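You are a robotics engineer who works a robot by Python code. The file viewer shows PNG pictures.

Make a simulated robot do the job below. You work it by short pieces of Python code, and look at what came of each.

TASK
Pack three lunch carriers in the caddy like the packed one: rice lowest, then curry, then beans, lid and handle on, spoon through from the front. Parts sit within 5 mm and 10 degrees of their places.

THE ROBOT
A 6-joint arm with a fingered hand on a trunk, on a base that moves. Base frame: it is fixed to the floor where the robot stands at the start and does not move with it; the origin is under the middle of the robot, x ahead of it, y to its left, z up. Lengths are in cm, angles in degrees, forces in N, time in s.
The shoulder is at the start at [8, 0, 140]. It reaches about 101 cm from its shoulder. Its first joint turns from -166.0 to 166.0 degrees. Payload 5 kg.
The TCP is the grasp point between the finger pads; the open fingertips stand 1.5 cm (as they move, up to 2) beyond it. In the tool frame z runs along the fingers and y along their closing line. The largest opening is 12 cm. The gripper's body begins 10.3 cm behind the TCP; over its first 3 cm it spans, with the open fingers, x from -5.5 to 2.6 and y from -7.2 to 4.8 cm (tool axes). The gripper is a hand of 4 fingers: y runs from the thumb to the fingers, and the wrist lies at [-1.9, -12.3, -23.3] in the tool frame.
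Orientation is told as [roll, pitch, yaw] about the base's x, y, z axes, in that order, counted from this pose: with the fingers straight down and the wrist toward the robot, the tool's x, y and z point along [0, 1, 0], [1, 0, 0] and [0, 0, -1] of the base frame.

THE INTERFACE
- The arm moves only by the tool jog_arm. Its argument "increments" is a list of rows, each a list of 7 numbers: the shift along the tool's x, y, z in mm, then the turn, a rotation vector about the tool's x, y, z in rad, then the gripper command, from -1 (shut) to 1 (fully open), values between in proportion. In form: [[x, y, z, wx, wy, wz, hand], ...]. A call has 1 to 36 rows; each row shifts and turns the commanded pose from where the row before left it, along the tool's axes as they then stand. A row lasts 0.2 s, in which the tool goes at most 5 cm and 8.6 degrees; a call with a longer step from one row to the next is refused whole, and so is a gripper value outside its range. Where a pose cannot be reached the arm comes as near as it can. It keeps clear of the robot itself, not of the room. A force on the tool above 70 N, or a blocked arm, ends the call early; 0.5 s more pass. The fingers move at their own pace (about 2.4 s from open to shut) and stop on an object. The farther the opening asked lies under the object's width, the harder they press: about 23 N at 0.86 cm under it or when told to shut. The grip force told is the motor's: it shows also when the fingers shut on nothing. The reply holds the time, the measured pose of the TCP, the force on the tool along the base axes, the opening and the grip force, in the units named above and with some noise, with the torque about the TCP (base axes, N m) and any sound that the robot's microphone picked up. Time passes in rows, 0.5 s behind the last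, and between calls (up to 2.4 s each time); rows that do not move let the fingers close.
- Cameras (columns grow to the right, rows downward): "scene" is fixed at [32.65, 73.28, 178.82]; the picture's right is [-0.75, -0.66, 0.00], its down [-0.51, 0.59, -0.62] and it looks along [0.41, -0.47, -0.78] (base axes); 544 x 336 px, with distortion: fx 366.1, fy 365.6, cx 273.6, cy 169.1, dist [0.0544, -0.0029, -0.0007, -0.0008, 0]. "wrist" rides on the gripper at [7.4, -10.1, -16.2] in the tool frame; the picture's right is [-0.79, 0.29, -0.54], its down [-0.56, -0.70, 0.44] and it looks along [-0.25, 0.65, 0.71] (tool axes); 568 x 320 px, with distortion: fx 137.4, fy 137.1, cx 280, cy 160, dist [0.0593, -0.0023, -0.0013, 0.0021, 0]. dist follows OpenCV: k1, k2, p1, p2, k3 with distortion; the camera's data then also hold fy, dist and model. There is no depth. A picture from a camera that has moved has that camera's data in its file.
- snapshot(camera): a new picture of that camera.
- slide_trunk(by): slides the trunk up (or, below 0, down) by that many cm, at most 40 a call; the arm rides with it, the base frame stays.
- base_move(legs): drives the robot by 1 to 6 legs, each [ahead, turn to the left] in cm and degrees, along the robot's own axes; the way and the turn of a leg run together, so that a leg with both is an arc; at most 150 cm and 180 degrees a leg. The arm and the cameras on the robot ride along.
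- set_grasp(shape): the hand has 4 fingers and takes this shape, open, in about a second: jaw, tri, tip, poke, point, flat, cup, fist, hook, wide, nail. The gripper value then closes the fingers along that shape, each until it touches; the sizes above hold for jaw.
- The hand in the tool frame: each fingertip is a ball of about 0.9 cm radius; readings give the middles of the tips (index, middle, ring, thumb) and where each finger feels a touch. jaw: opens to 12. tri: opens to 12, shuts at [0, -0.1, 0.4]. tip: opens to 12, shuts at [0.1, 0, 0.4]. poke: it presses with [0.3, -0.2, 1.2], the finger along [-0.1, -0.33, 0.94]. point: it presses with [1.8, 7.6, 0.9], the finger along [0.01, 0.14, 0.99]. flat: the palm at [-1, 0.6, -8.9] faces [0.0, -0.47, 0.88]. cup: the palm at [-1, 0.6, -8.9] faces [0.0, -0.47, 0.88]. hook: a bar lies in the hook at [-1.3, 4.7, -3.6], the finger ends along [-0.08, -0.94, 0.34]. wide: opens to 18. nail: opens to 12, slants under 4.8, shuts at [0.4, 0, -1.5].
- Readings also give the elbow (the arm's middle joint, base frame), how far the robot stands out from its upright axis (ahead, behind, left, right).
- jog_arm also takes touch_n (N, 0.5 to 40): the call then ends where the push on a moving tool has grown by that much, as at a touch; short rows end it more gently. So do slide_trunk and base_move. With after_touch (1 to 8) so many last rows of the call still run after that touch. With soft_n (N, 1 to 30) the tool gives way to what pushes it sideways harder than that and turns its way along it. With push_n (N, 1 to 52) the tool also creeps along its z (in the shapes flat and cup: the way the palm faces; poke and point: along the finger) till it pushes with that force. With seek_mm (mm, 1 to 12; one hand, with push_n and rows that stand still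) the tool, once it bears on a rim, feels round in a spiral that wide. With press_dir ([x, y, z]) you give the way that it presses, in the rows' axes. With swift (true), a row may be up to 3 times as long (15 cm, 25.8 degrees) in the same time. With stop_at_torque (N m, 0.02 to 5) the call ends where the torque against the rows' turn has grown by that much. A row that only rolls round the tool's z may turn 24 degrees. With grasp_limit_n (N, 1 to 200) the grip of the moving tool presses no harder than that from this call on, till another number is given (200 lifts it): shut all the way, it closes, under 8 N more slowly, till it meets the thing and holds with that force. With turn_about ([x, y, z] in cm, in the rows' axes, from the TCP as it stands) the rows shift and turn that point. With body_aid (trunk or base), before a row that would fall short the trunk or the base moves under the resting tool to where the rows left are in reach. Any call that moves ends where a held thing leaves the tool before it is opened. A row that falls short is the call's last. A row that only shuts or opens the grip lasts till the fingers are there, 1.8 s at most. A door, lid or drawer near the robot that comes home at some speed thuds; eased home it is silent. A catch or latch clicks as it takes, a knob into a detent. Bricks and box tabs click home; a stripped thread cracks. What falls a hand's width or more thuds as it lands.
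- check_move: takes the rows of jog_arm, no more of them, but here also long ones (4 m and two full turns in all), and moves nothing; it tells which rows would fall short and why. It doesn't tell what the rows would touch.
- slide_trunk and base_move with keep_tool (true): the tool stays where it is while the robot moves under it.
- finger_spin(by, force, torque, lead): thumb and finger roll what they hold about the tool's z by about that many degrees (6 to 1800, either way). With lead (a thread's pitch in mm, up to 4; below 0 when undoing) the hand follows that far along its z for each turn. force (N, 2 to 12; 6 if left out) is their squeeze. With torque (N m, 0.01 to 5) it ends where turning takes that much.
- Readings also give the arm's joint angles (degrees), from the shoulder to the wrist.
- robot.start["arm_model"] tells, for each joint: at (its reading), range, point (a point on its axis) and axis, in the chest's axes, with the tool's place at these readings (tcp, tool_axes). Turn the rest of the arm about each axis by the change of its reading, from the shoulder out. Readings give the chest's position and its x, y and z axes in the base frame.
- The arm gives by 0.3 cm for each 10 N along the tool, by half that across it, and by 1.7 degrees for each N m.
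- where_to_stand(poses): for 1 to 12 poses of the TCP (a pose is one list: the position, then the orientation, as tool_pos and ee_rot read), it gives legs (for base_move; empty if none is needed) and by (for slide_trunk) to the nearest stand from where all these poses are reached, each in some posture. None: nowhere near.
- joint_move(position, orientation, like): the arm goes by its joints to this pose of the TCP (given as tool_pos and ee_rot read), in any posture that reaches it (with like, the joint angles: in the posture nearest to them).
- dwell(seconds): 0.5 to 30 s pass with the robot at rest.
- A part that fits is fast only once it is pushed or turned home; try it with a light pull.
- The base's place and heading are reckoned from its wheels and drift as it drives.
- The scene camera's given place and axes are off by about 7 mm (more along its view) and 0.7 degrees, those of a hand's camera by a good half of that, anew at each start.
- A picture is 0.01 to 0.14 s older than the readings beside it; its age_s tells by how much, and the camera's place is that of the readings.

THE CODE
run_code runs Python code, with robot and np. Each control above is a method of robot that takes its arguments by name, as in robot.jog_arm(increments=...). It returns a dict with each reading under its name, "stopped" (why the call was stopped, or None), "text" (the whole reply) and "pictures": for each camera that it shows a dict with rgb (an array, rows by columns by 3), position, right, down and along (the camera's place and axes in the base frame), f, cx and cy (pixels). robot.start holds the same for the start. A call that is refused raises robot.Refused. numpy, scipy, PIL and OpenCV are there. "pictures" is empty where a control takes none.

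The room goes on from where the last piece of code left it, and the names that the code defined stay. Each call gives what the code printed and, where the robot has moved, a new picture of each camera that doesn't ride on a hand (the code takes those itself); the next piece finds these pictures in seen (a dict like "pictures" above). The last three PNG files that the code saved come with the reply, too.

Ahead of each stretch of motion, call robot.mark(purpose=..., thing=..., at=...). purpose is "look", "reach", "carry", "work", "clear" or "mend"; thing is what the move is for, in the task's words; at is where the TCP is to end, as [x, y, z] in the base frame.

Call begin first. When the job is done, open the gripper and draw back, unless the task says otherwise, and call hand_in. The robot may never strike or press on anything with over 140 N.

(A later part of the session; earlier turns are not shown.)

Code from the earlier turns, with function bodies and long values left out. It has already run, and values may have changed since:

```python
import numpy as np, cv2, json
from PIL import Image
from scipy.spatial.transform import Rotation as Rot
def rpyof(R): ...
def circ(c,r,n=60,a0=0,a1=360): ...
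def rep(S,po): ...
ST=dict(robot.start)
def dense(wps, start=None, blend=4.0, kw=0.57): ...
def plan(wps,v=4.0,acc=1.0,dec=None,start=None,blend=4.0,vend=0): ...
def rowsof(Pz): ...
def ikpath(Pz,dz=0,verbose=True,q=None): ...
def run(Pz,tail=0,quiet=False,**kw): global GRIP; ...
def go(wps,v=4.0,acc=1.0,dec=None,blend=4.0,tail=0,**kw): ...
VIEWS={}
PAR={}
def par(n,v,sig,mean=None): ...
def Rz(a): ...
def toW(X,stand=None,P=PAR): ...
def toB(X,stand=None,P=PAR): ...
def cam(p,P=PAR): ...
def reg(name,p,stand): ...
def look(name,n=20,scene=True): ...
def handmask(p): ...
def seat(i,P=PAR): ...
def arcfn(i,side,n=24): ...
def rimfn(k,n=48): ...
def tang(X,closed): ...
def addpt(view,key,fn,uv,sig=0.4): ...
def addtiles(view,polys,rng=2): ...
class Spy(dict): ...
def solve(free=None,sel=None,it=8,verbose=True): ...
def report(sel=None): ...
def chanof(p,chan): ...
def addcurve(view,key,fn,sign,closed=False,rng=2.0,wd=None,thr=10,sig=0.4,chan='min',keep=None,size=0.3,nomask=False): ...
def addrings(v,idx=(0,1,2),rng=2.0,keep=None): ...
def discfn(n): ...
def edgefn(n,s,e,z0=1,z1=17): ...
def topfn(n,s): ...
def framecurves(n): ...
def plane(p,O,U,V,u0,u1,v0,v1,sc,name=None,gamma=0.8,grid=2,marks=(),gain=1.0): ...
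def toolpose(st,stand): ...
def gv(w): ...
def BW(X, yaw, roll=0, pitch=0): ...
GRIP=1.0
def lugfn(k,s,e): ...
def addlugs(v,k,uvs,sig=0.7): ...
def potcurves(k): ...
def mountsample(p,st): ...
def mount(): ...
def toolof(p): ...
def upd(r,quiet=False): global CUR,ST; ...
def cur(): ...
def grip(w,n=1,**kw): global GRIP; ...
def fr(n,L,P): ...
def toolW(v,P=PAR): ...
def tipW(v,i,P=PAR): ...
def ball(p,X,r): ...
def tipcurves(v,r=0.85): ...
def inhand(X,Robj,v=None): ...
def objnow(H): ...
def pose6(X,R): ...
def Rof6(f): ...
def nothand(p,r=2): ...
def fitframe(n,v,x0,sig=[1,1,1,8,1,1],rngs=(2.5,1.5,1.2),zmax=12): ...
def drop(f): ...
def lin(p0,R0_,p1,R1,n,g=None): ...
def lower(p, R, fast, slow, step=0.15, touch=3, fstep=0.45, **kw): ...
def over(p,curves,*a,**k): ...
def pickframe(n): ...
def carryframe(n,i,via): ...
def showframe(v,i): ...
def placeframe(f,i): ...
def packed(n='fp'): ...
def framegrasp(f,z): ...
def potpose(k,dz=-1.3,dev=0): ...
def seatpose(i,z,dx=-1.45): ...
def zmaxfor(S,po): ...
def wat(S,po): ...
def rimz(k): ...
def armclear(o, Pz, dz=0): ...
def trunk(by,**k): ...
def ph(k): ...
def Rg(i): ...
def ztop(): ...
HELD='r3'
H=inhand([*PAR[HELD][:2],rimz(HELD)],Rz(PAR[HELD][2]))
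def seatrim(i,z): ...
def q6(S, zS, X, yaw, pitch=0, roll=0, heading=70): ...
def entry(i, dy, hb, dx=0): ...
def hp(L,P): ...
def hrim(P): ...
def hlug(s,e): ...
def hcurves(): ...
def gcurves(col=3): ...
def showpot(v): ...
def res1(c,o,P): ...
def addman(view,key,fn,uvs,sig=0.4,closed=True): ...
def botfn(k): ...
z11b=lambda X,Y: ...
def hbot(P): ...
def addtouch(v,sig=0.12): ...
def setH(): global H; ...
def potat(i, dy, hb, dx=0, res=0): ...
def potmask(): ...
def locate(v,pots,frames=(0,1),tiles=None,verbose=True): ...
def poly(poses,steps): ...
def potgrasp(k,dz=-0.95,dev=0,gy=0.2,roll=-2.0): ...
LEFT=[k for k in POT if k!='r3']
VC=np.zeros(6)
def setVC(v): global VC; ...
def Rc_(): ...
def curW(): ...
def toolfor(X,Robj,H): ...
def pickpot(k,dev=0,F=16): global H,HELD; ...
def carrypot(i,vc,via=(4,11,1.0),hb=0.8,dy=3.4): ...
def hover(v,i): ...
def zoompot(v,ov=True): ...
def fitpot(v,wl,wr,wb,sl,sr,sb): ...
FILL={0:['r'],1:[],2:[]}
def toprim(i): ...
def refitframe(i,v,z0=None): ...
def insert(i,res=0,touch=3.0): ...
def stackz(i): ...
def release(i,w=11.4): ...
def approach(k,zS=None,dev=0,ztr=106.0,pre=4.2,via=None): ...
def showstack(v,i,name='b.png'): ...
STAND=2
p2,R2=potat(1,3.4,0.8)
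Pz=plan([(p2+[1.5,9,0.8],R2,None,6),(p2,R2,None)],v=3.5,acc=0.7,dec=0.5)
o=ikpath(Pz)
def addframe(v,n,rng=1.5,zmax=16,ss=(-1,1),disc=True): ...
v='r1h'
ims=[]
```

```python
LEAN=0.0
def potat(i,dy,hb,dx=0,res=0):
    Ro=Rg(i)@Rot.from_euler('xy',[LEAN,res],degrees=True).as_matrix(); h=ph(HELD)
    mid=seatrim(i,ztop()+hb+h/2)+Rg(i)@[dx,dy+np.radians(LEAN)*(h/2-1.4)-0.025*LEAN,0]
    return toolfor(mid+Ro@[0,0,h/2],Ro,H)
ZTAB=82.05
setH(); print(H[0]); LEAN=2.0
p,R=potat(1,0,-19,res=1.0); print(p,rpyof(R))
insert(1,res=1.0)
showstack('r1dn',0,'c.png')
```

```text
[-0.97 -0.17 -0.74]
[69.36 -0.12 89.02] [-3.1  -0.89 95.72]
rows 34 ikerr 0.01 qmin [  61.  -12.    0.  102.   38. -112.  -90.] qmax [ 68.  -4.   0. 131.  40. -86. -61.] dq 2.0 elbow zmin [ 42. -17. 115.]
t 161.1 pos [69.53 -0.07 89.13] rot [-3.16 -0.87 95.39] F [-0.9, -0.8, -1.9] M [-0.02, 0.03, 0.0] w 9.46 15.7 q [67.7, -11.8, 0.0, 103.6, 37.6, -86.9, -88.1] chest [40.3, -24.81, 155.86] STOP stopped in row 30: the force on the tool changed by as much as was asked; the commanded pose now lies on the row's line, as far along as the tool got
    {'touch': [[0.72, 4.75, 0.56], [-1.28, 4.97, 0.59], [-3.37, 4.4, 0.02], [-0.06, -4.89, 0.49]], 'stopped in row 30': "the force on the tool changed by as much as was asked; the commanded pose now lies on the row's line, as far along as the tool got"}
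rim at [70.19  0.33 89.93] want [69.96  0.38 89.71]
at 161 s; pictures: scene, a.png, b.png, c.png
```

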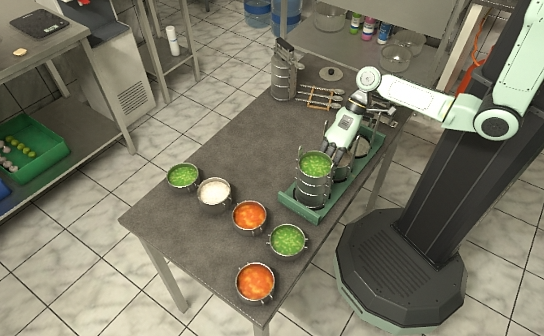

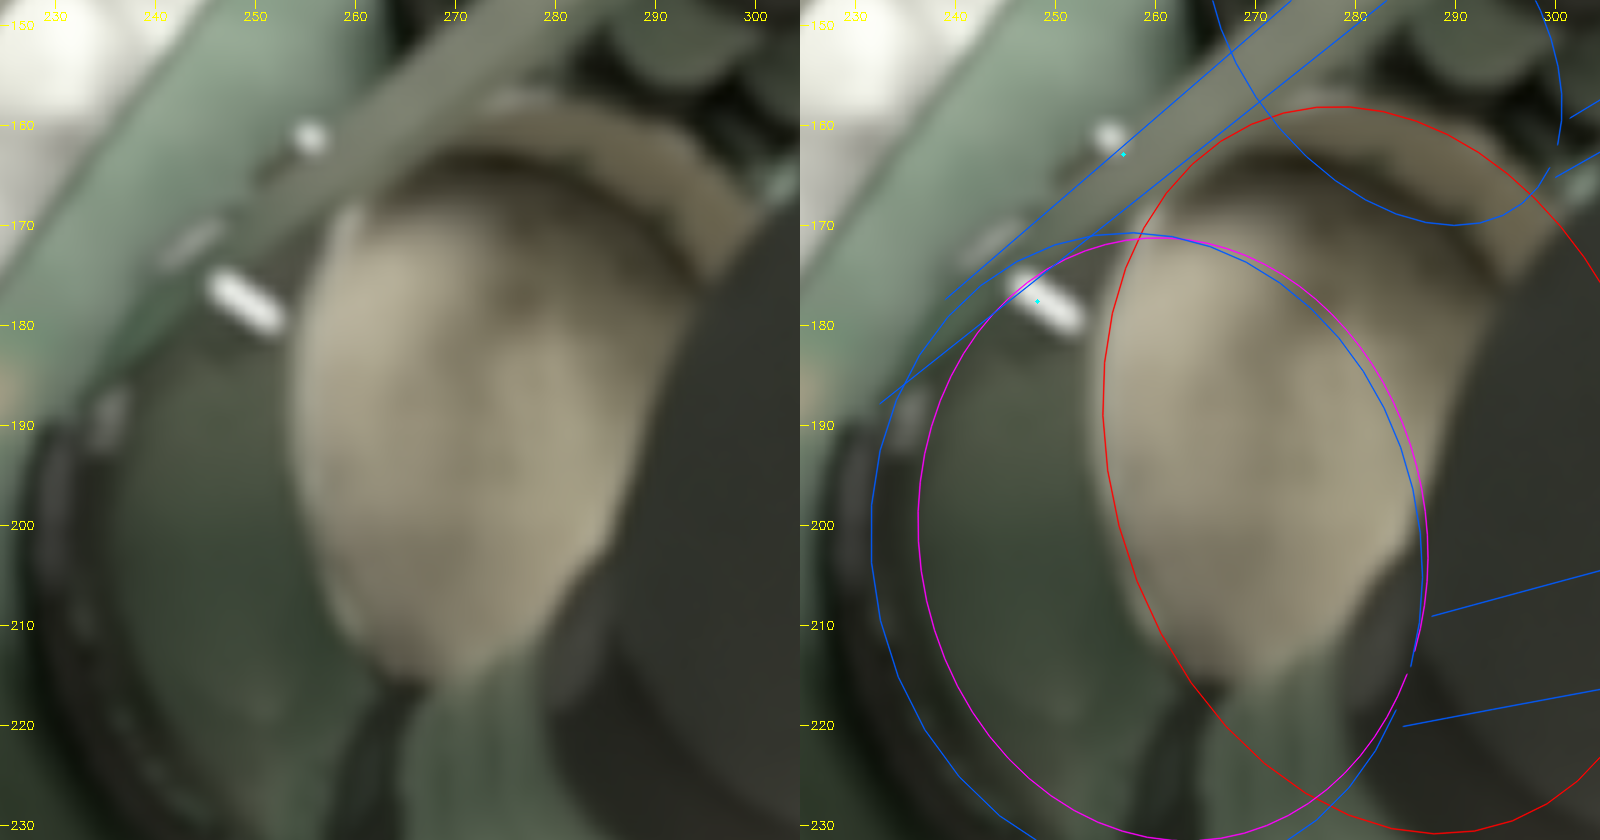

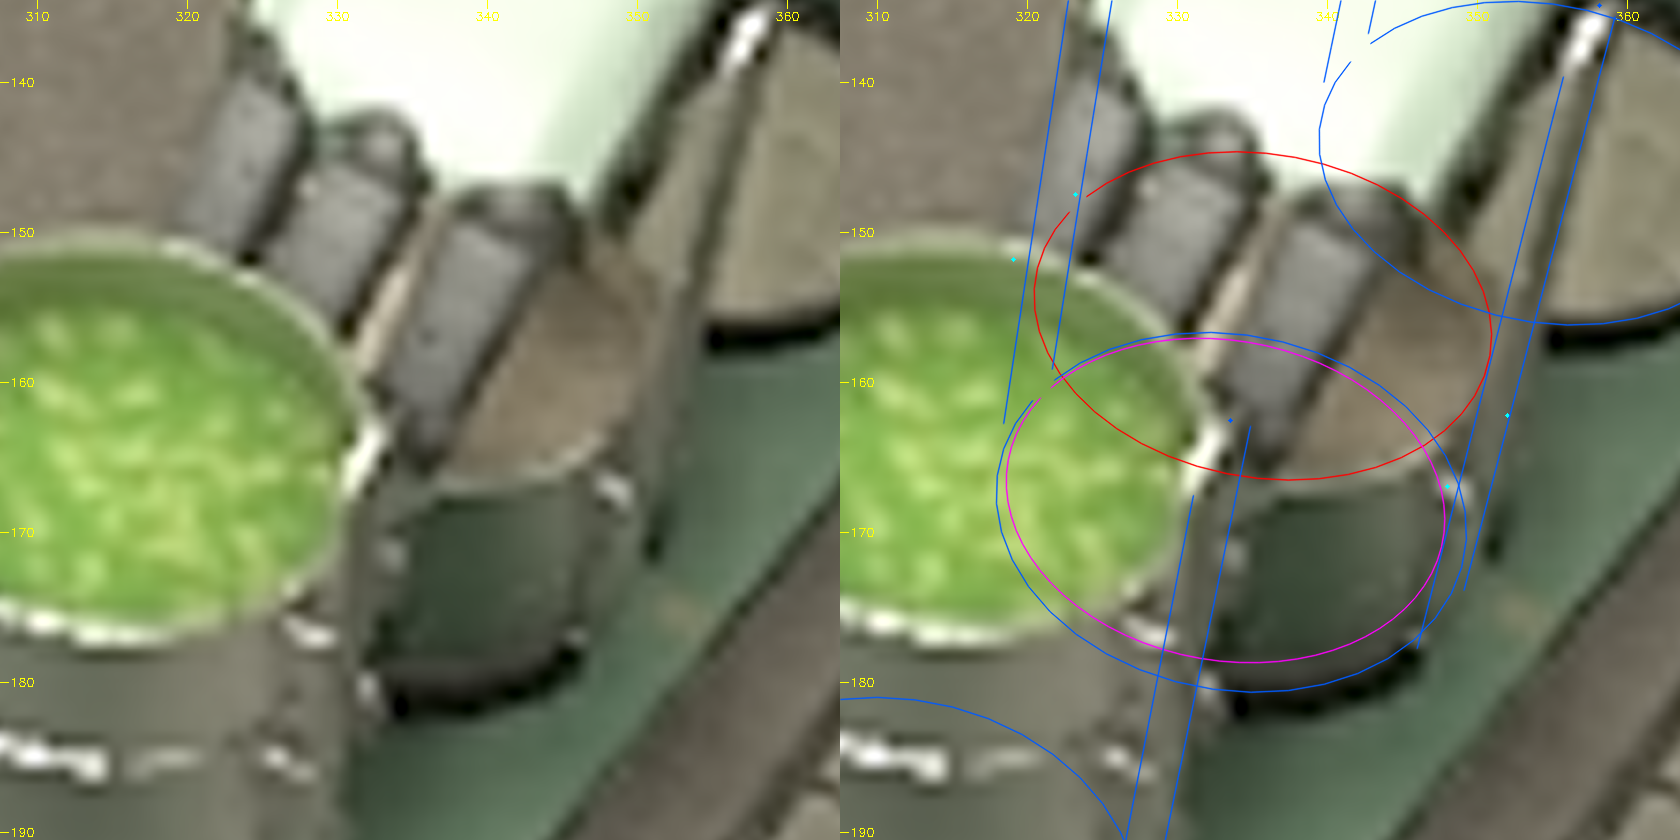

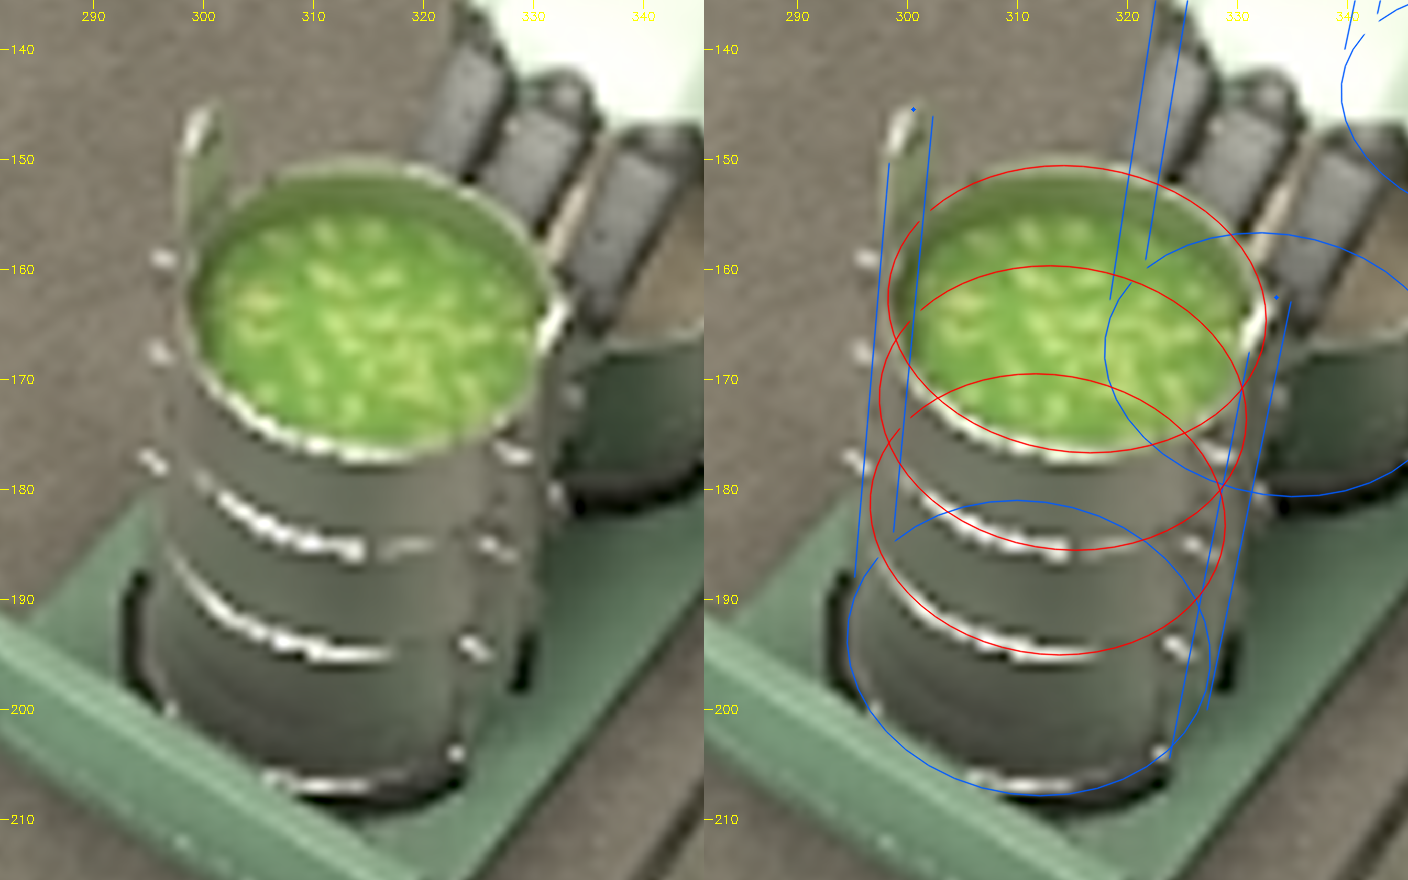

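```python
def release(i,w=10.7):
    global GRIP
    p0,Rc=cur(); robot.mark(purpose='clear',thing={'r':'rice','c':'curry','b':'beans'}[HELD[0]]+' pot',at=[round(p0[0],1),round(p0[1]-0.8,1),106])
    sh=Rg(i)@[0,-1,0]
    run([(p0,Rc,GRIP),(p0+0.05*sh,Rc,gv(w)),(p0+0.15*sh,Rc,gv(w))],tail=1); FILL[i].append(HELD[0]); print(ST['fingertips'])
def approach(k,zS=None,dev=0,ztr=106.0,pre=4.2,via=None,roll=-2.0,do=True):
    p,R=potgrasp(k,dev=dev,roll=roll); p0,Rc=cur(); dz=0 if zS is None else zS-ST['chest position'][2]; zt=p[2]+pre-dz
    wp=[(p0+[0,0,2.8],Rc,None,0.5),(p0+[0.05,-0.7,min(5.5,ztr-p0[2]-2)],Rc,None,1.0),(np.r_[p0[:2]+[0.05,-0.7],ztr],Rc,None,1.5)]
    if zt<ztr-1:
        q=via if via is not None else p0[:2]+(p[:2]-p0[:2])*0.65
        wp+=[(np.r_[q,ztr],Rot.from_rotvec(0.7*Rot.from_matrix(R@Rc.T).as_rotvec()).as_matrix()@Rc,gv(12.2),6.0)]
        if zt<96: wp+=[(p+[0,0,pre+4-dz],R,None,3.0)]
    Pz=plan(wp+[(np.r_[p[:2],zt],R,gv(12.2))],v=4.5,acc=0.7,dec=1.0); o=ikpath(Pz); print(armclear(o,Pz),'zt',zt)
    P2=[(p+[0,0,pre],R,0),(p,R,0)]; o2=ikpath(P2,dz=dz,q=o[-1,:7]); ac=armclear(o2,P2,dz); print(ac)
    if not do: return
    assert o[:,7].max()<0.3 and o2[:,7].max()<0.1 and ac[0]>8.5
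    robot.mark(purpose='reach',thing={'r':'rice','c':'curry','b':'beans'}[k[0]]+' pot',at=p.round(1).tolist())
    run(Pz)
    if abs(dz)>0.5: trunk(dz)
    v=k+'pre'; look(v); VIEWS[v]['mask']=handmask(None)
    for rng in(2,1.3):
        for kk in LEFT: addcurve(v,kk,rimfn(kk),1,True,rng=rng,size=.2,sig=0.5)
        solve(['v_'+v],verbose=rng==1.3)
    over(cam(v),sum([potcurves(kk) for kk in LEFT],[]),(190,130,350,270),7,'a.png')
release(1)
approach('c1')
showstack('c1pre',0,'b.png'); showstack('c1pre',1,'c.png')
```

```text
t 162.7 pos [69.51 -0.29 88.98] rot [-2.98 -0.9  95.32] F [-0.8, -2.5, -0.9] M [0.01, 0.02, -0.02] w 10.8 0.1 q [68.2, -11.8, 0.0, 103.4, 37.8, -87.0, -88.5] chest [40.28, -24.84, 155.86]  
    {'touch': [None, [-1.16, 8.59, -4.79], None, None]}
[[0.76, 6.32, 0.57], [-1.41, 6.35, 0.45], [-3.62, 6.27, 0.02], [0.02, -6.4, 0.39]]
rows 22 ikerr 0.01 qmin [   5.  -12.    0.   59.    3. -110.  -89.] qmax [ 70.  25.   0. 129.  41. -47.  -8.] dq 10.0 elbow zmin [ 42. -17. 115.]
(np.float64(9.9), array([ 37., -17., 115.])) zt 90.07130744451001
rows 1 ikerr 0.01 qmin [  5.  25.   0.  47.   3. -47.  -8.] qmax [  5.  28.   0.  59.   3. -38.  -8.] dq 12.0 elbow zmin [ 49.   3. 121.]
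(np.float64(17.2), array([ 49.,   5., 122.]))
t 167.5 pos [60.79 46.96 90.31] rot [-2.31  0.14 77.52] F [-0.6, -0.8, -0.5] M [0.0, 0.05, 0.0] w 12.08 0.1 q [4.7, 25.6, 0.0, 59.1, 2.2, -47.8, -7.5] chest [40.27, -24.8, 155.86]  
v_c1pre [0.02 0.05 0.01 0.02 0.05 0.14] +- [0.03 0.02 0.04 0.09 0.05 0.04]
at 167 s; pictures: scene, a.png, b.png, c.png
```

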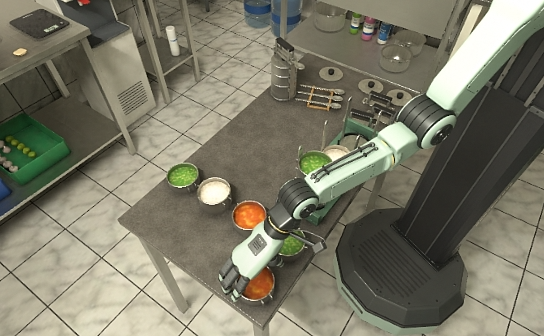

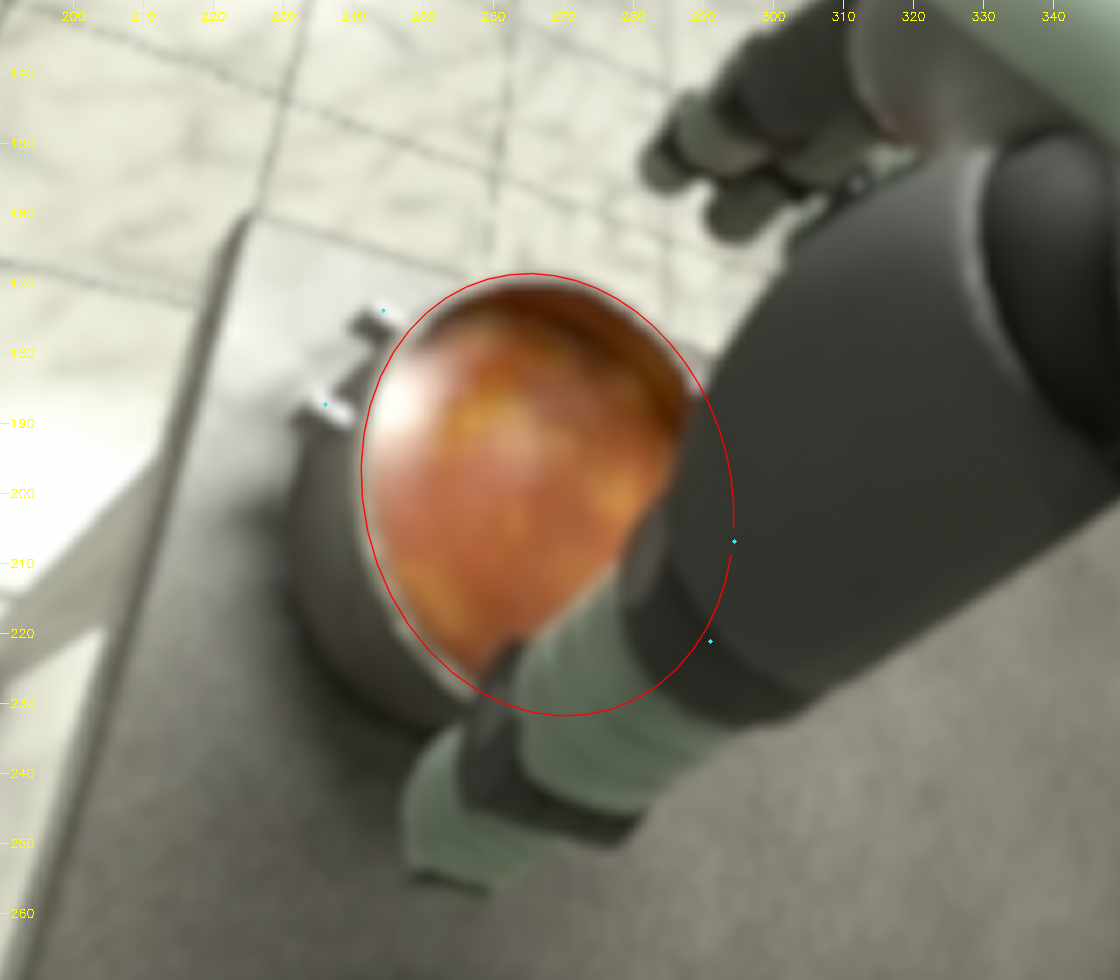

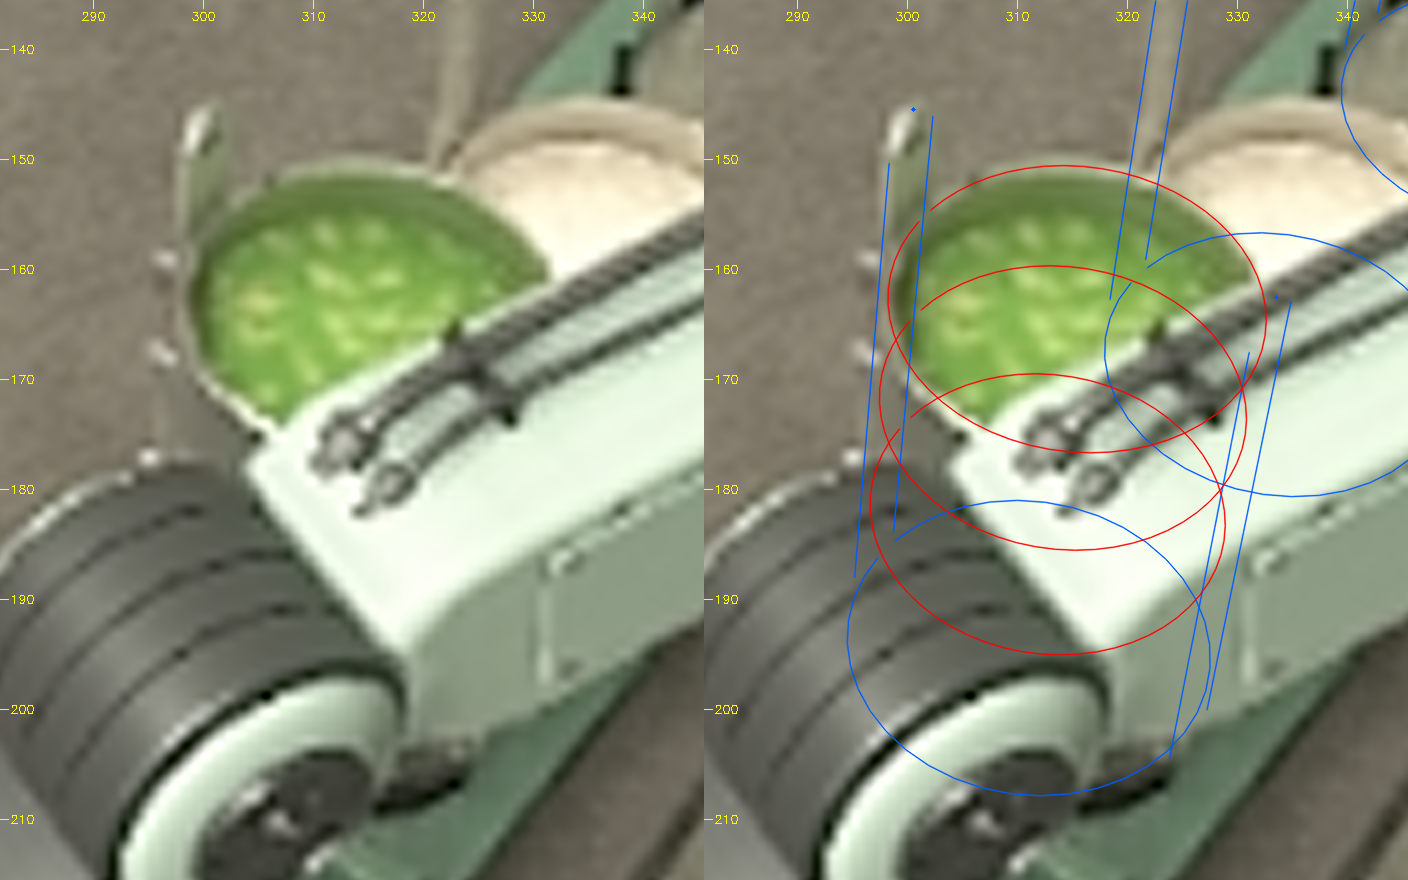

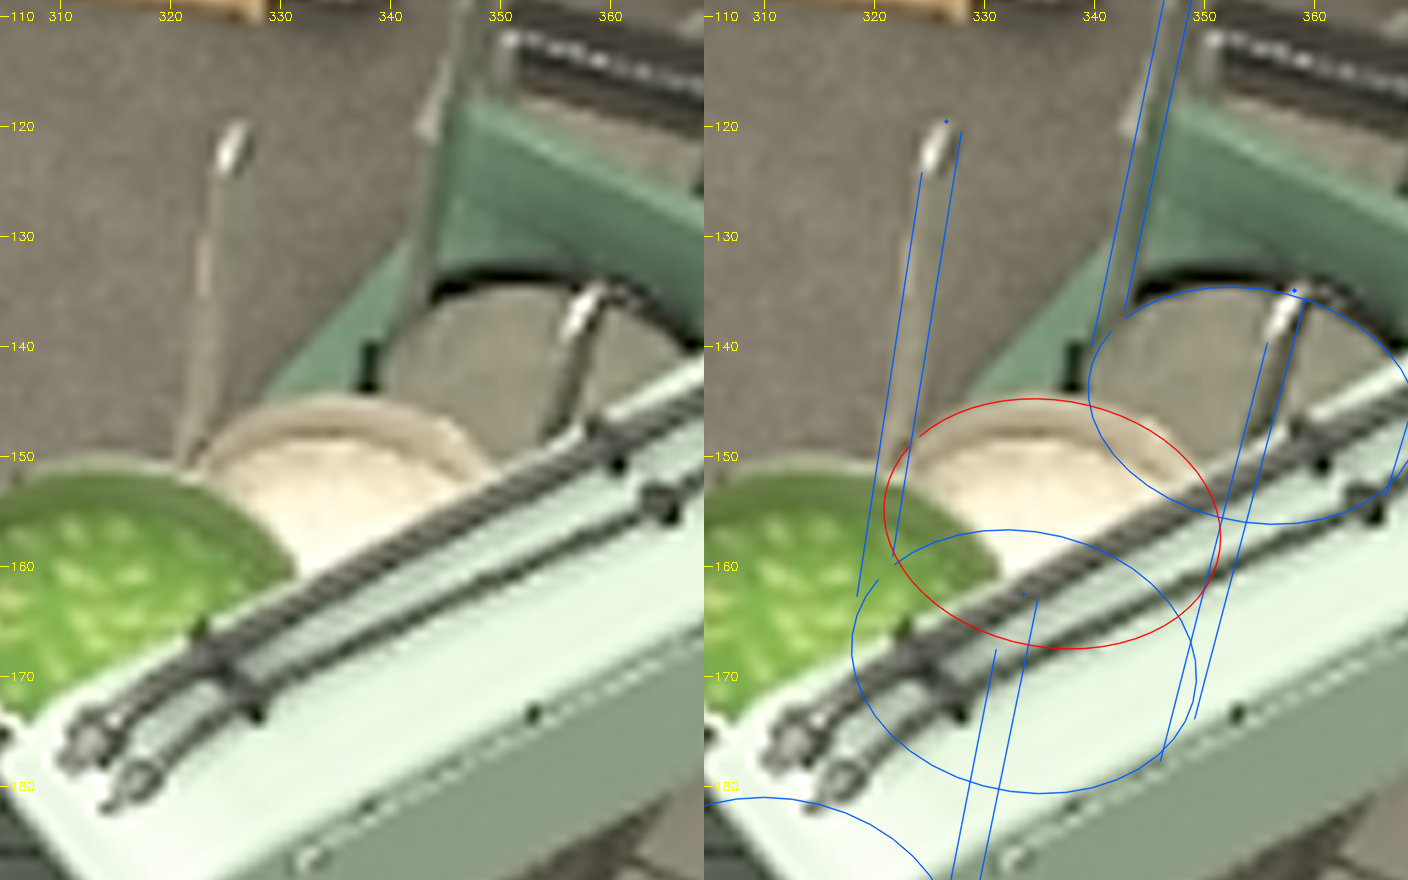

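```python
PITCH=-3.0; GX=-0.75
def potgrasp(k,dz=-1.0,dev=0,gy=0.1,roll=-2.0):
    yaw=90+PAR[k][2]+dev
    p,R=BW([0,0,0],yaw,roll=roll,pitch=PITCH); Rw=Rz(PAR['T%d'%STAND][2])@R
    return toB(np.r_[PAR[k][:2],rimz(k)+dz]-Rw@[GX,gy,0]),R
def pickpot(k,dev=0,F=16,roll=-2.0):
    global H,HELD
    setVC(k+'pre'); p,R=potgrasp(k,dev=dev,roll=roll); p=p-VC[:3]
    Pz=plan([(p,R,gv(12.0))],v=2,acc=0.6); ikpath(Pz); Pz+=[(p,R,gv(8.6))]*3
    r=run(Pz,grasp_limit_n=F); print(r['fingertips'])
    assert sum(t is not None for t in r['touch'])>=3 and r['touch'][3] is not None
    HELD=k; H=inhand([*PAR[k][:2],rimz(k)],Rz(PAR[k][2])); print('H',H[0]); LEFT.remove(k); look(k+'g'); return r
def mixR(Ra,Rb,t): return Rot.from_rotvec(t*Rot.from_matrix(Rb@Ra.T).as_rotvec()).as_matrix()@Ra
def carrypot(i,vc,hb=0.8,dy=3.4,high=None,last=(1,8,0.7)):
    setVC(vc); p2,R2=potat(i,dy,hb)
    robot.mark(purpose='carry',thing={'r':'rice','c':'curry','b':'beans'}[HELD[0]]+' pot',at=[round(p2[0],1),round(p2[1]-dy,1),{'r':89,'c':93.5,'b':97.5}[HELD[0]]])
    up=ST['trunk travel left (down, up)'][1]-0.1
    if up>0.8: trunk(up)
    p0,Rc=cur(); wp=[]
    if p0[2]<95: wp+=[(p0+[0,0,10],Rc,None,5)]
    if high is not None: wp+=[(np.r_[high,p2[2]+1.2],mixR(Rc,R2,0.7),None,6)]
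    wp+=[(p2+last,R2,None,6),(p2,R2,None)]
    Pz=plan(wp,v=4,acc=0.7,dec=0.5); o=ikpath(Pz); assert o[:,7].max()<0.3
    # the pot's bottom must be over the strap tops wherever it is near them
    for p,R,g in Pz:
        c=toW(p)+R@H[0]
        if min(np.linalg.norm(c[:2]-topfn('g%d'%j,s)(PAR)[0][:2]) for j in range(3) for s in(-1,1))<9: assert c[2]-ph(HELD)>ztop()+0.5,c
    r=run(Pz,tail=1); print(r['fingertips']); hover(HELD+'h',i)
LEAN=1.0
pickpot('c1')
carrypot(1,'r1h',high=[63,33])
```

```text
rows 6 ikerr 0.00 qmin [  5.  26.   0.  49.   2. -48.  -9.] qmax [  5.  26.   0.  59.   4. -35.  -7.] dq 4.0 elbow zmin [ 49.   3. 121.]
t 170.3 pos [61.13 46.65 85.6 ] rot [-1.87 -3.1  77.49] F [-0.7, 0.7, 0.3] M [-0.07, -0.04, 0.01] w 10.66 16.3 q [5.3, 25.8, 0.0, 49.1, 4.6, -34.9, -9.7] chest [40.28, -24.8, 155.86]  
    {'mean force': [-0.07, -0.62, 0.37], 'touch': [[0.72, 4.85, -1.09], [-1.3, 5.11, 0.51], None, [-0.11, -4.5, -1.59]]}
[[0.8, 5.75, 0.64], [-1.38, 5.8, 0.49], [-3.58, 5.76, 0.09], [-0.09, -5.59, 0.57]]
H [-0.62  0.29 -1.2 ]
rows 22 ikerr 0.00 qmin [   5.   -6.    0.   49.    4. -108.  -65.] qmax [ 65.  26.   0. 128.  43. -35.  -9.] dq 9.0 elbow zmin [ 42. -17. 115.]
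t 175.0 pos [ 69.04   2.94 107.02] rot [-1.83 -4.32 95.02] F [0.1, -0.6, -3.2] M [-0.04, 0.02, -0.04] w 10.11 16.1 q [64.6, -6.7, 0.0, 128.4, 43.2, -107.8, -64.7] chest [40.3, -24.81, 155.86]  
    {'touch': [[0.65, 4.76, 0.51], [-1.28, 4.97, 0.53], None, [-0.02, -4.91, 0.51]]}
[[0.8, 5.41, 0.61], [-1.41, 5.6, 0.58], [-3.59, 5.3, 0.05], [0.02, -5.55, 0.5]]
v_c1h [-0.    0.06 -0.02  0.02 -0.   -0.03] +- [0.03 0.03 0.04 0.07 0.08 0.07]
hp [ 69.31   3.67 108.24   3.94   1.22  -0.01]
at 175 s; pictures: scene, a.png, b.png
```

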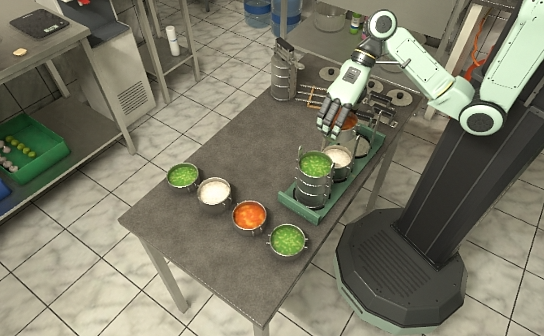

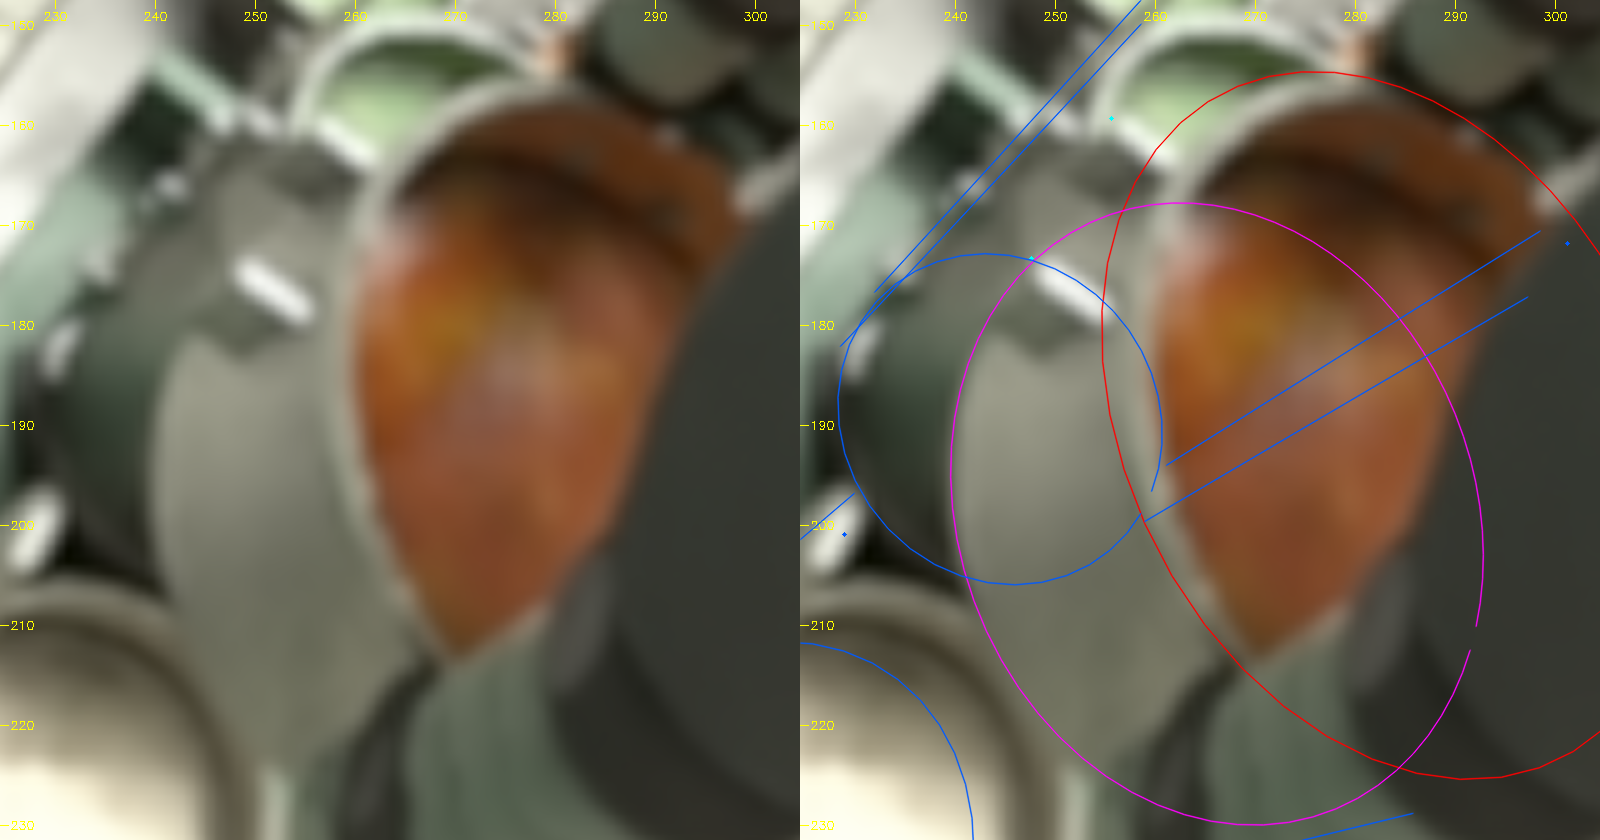

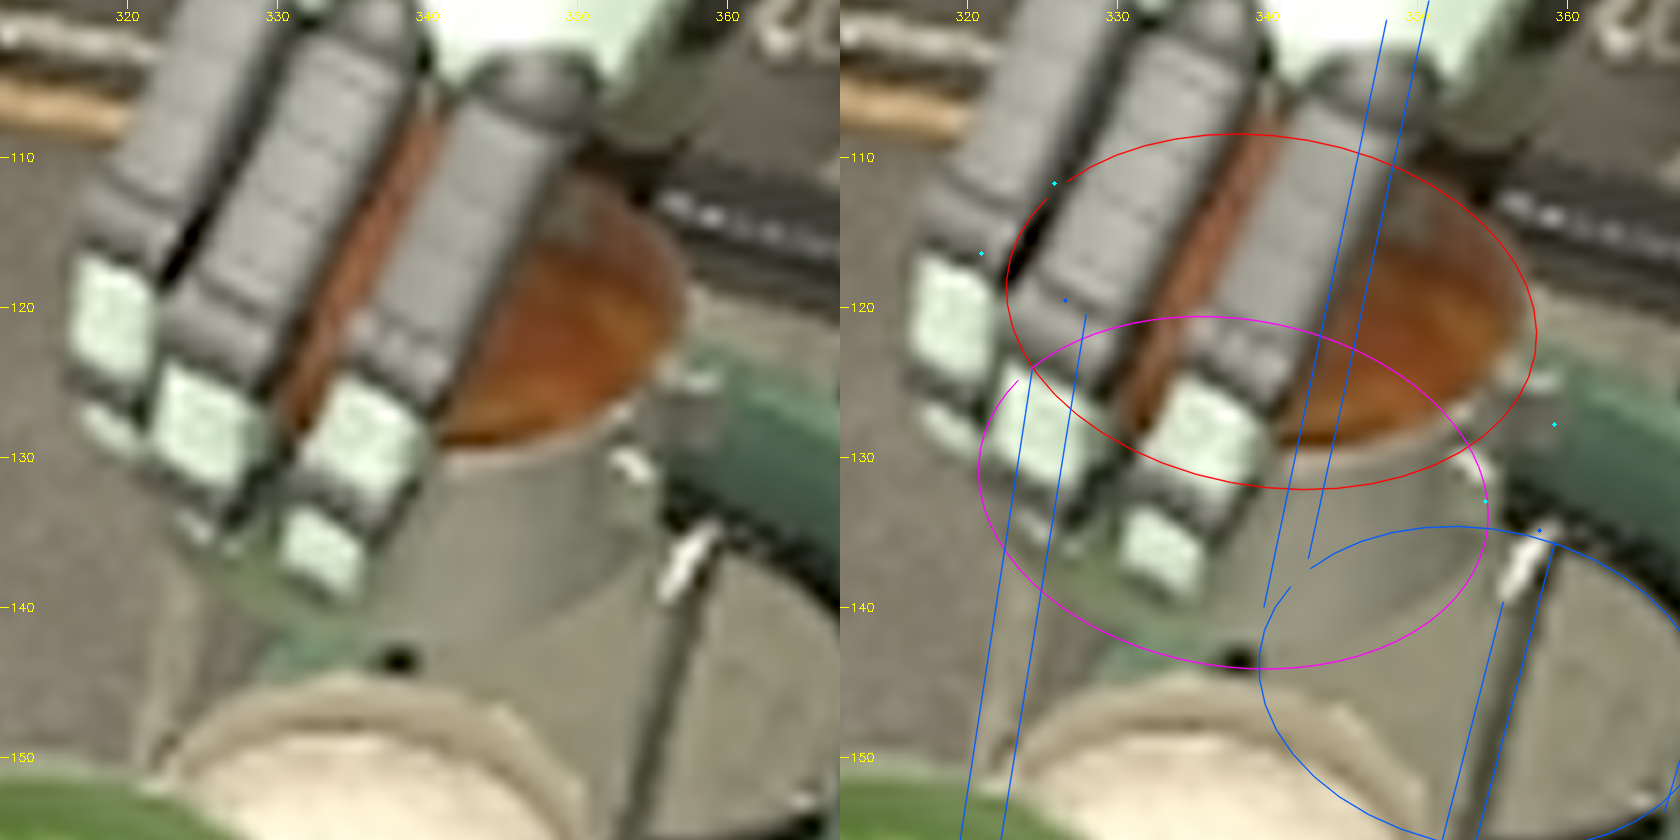

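```python
v='c1h'
par('hp',PAR['hp'].copy(),[.6,.5,.4,4,3,8])
fitpot(v,[(342,141),(268,286)],[(530,88),(450,120),(385,185),(347,280),(338,390),(358,500),(400,600)],[(163,400),(150,490),(163,590),(200,690)],
 [(632,465),(692,382)],[(450,462),(530,455),(610,425),(670,365),(692,300),(675,235)],[(450,640),(540,618),(610,575),(300,625)])
```

```text
hp [ 69.78   3.39 108.23   4.26   0.43   4.57] +- [0.03 0.05 0.08 0.81 0.8  0.82]
('c1h', 'hpl1') 2 med 0.29 rms 0.29 [-0.3 -0.3]
('c1h', 'hpl-1') 2 med 0.46 rms 0.47 [-0.6 -0.4]
('c1h_s', 'hpl1') 2 med 0.26 rms 0.35 [ 0.5 -0. ]
('c1h_s', 'hpl-1') 2 med 0.71 rms 0.81 [1.1 0.3]
('c1h', 'hprim') 7 med 0.13 rms 0.32 
('c1h', 'hpbot') 4 med 0.31 rms 0.33 
('c1h_s', 'hprim') 6 med 0.37 rms 0.38 
('c1h_s', 'hpbot') 4 med 0.42 rms 0.42 
('c1h', 'hptouch') 3 med 0.15 rms 0.15
at 175 s; pictures: a.png, b.png
```

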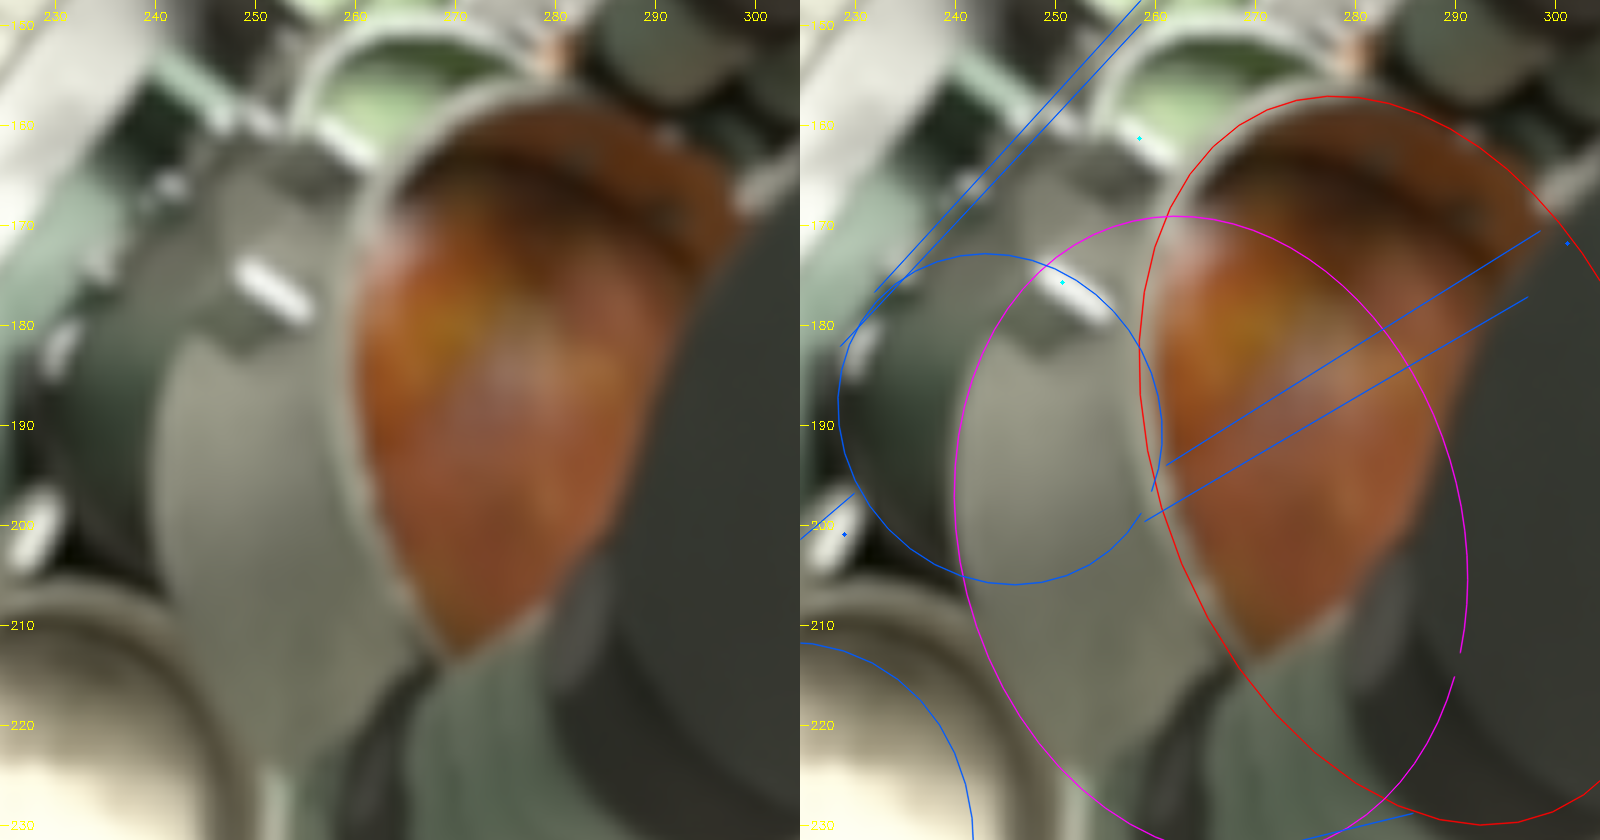

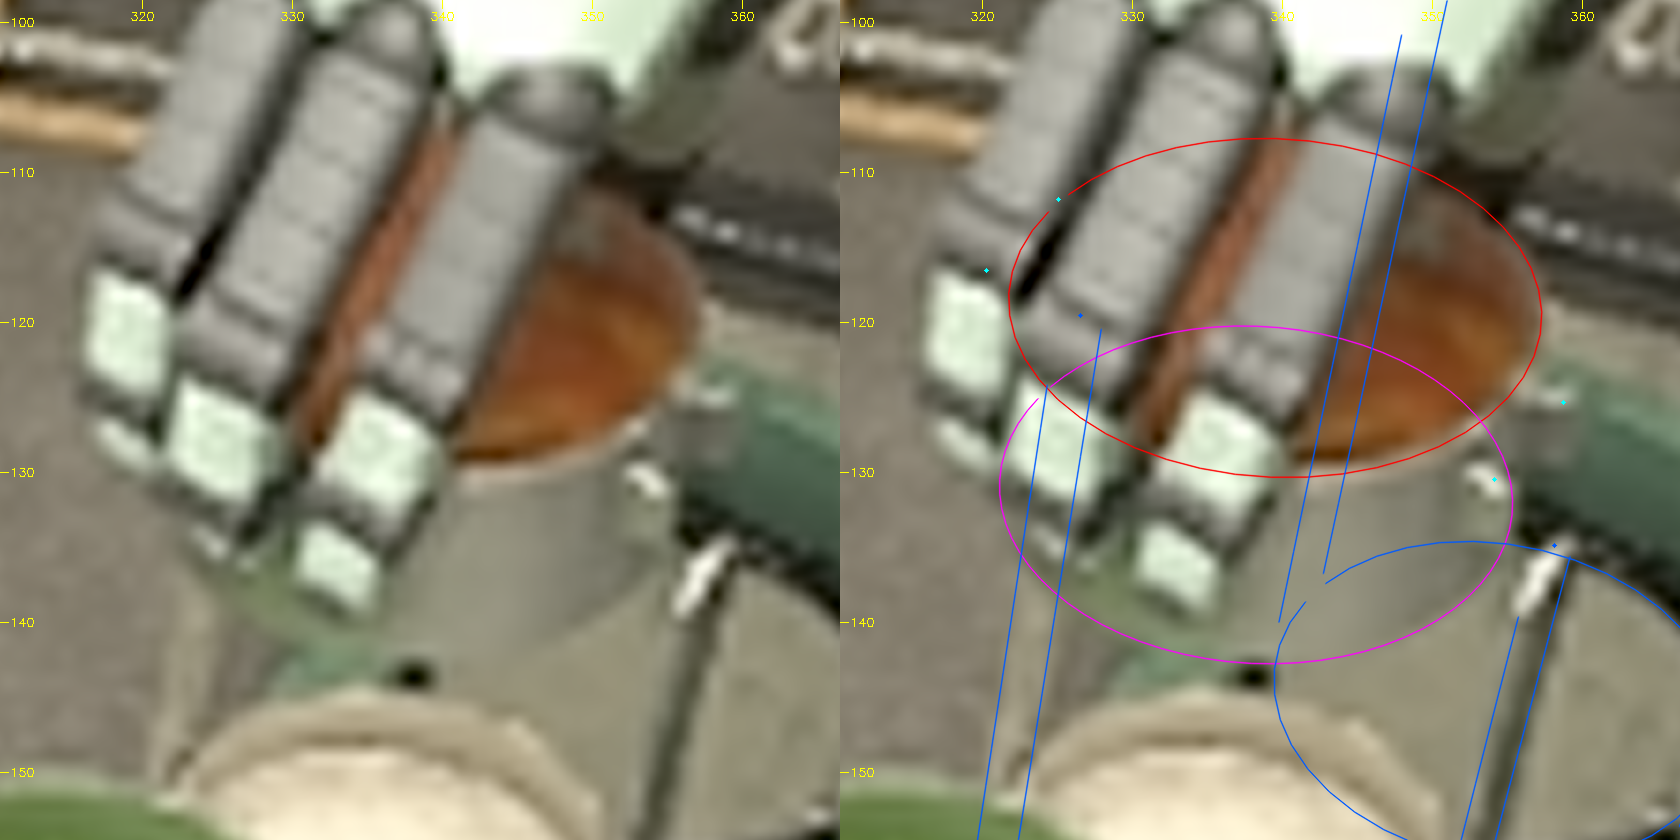

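```python
NEST=0.22
setH(); print(H[0]); insert(1,res=0.6)
```

```text
[-1.06 -0.03 -1.2 ]
rows 30 ikerr 0.01 qmin [  65.  -14.    0.  109.   42. -108.  -90.] qmax [ 71.  -7.   0. 128.  43. -89. -65.] dq 2.0 elbow zmin [ 41. -17. 115.]
t 182.8 pos [69.52 -0.02 93.45] rot [-5.69 -4.38 95.68] F [-0.5, 0.1, -1.7] M [-0.07, -0.03, -0.06] w 10.13 15.8 q [70.5, -13.4, 0.0, 110.7, 41.2, -90.7, -88.3] chest [40.28, -24.82, 155.86] STOP stopped in row 25: the force on the tool changed by as much as was asked; the commanded pose now lies on the row's line, as far along as the tool got
    {'touch': [[0.61, 4.77, 0.63], [-1.22, 5.01, 0.47], [-3.38, 4.49, -0.04], [-0.08, -4.91, 0.46]], 'stopped in row 25': "the force on the tool changed by as much as was asked; the commanded pose now lies on the row's line, as far along as the tool got"}
rim at [70.14  0.43 94.72] want [69.96  0.38 94.28]
at 183 s; pictures: scene, a.png, b.png
```

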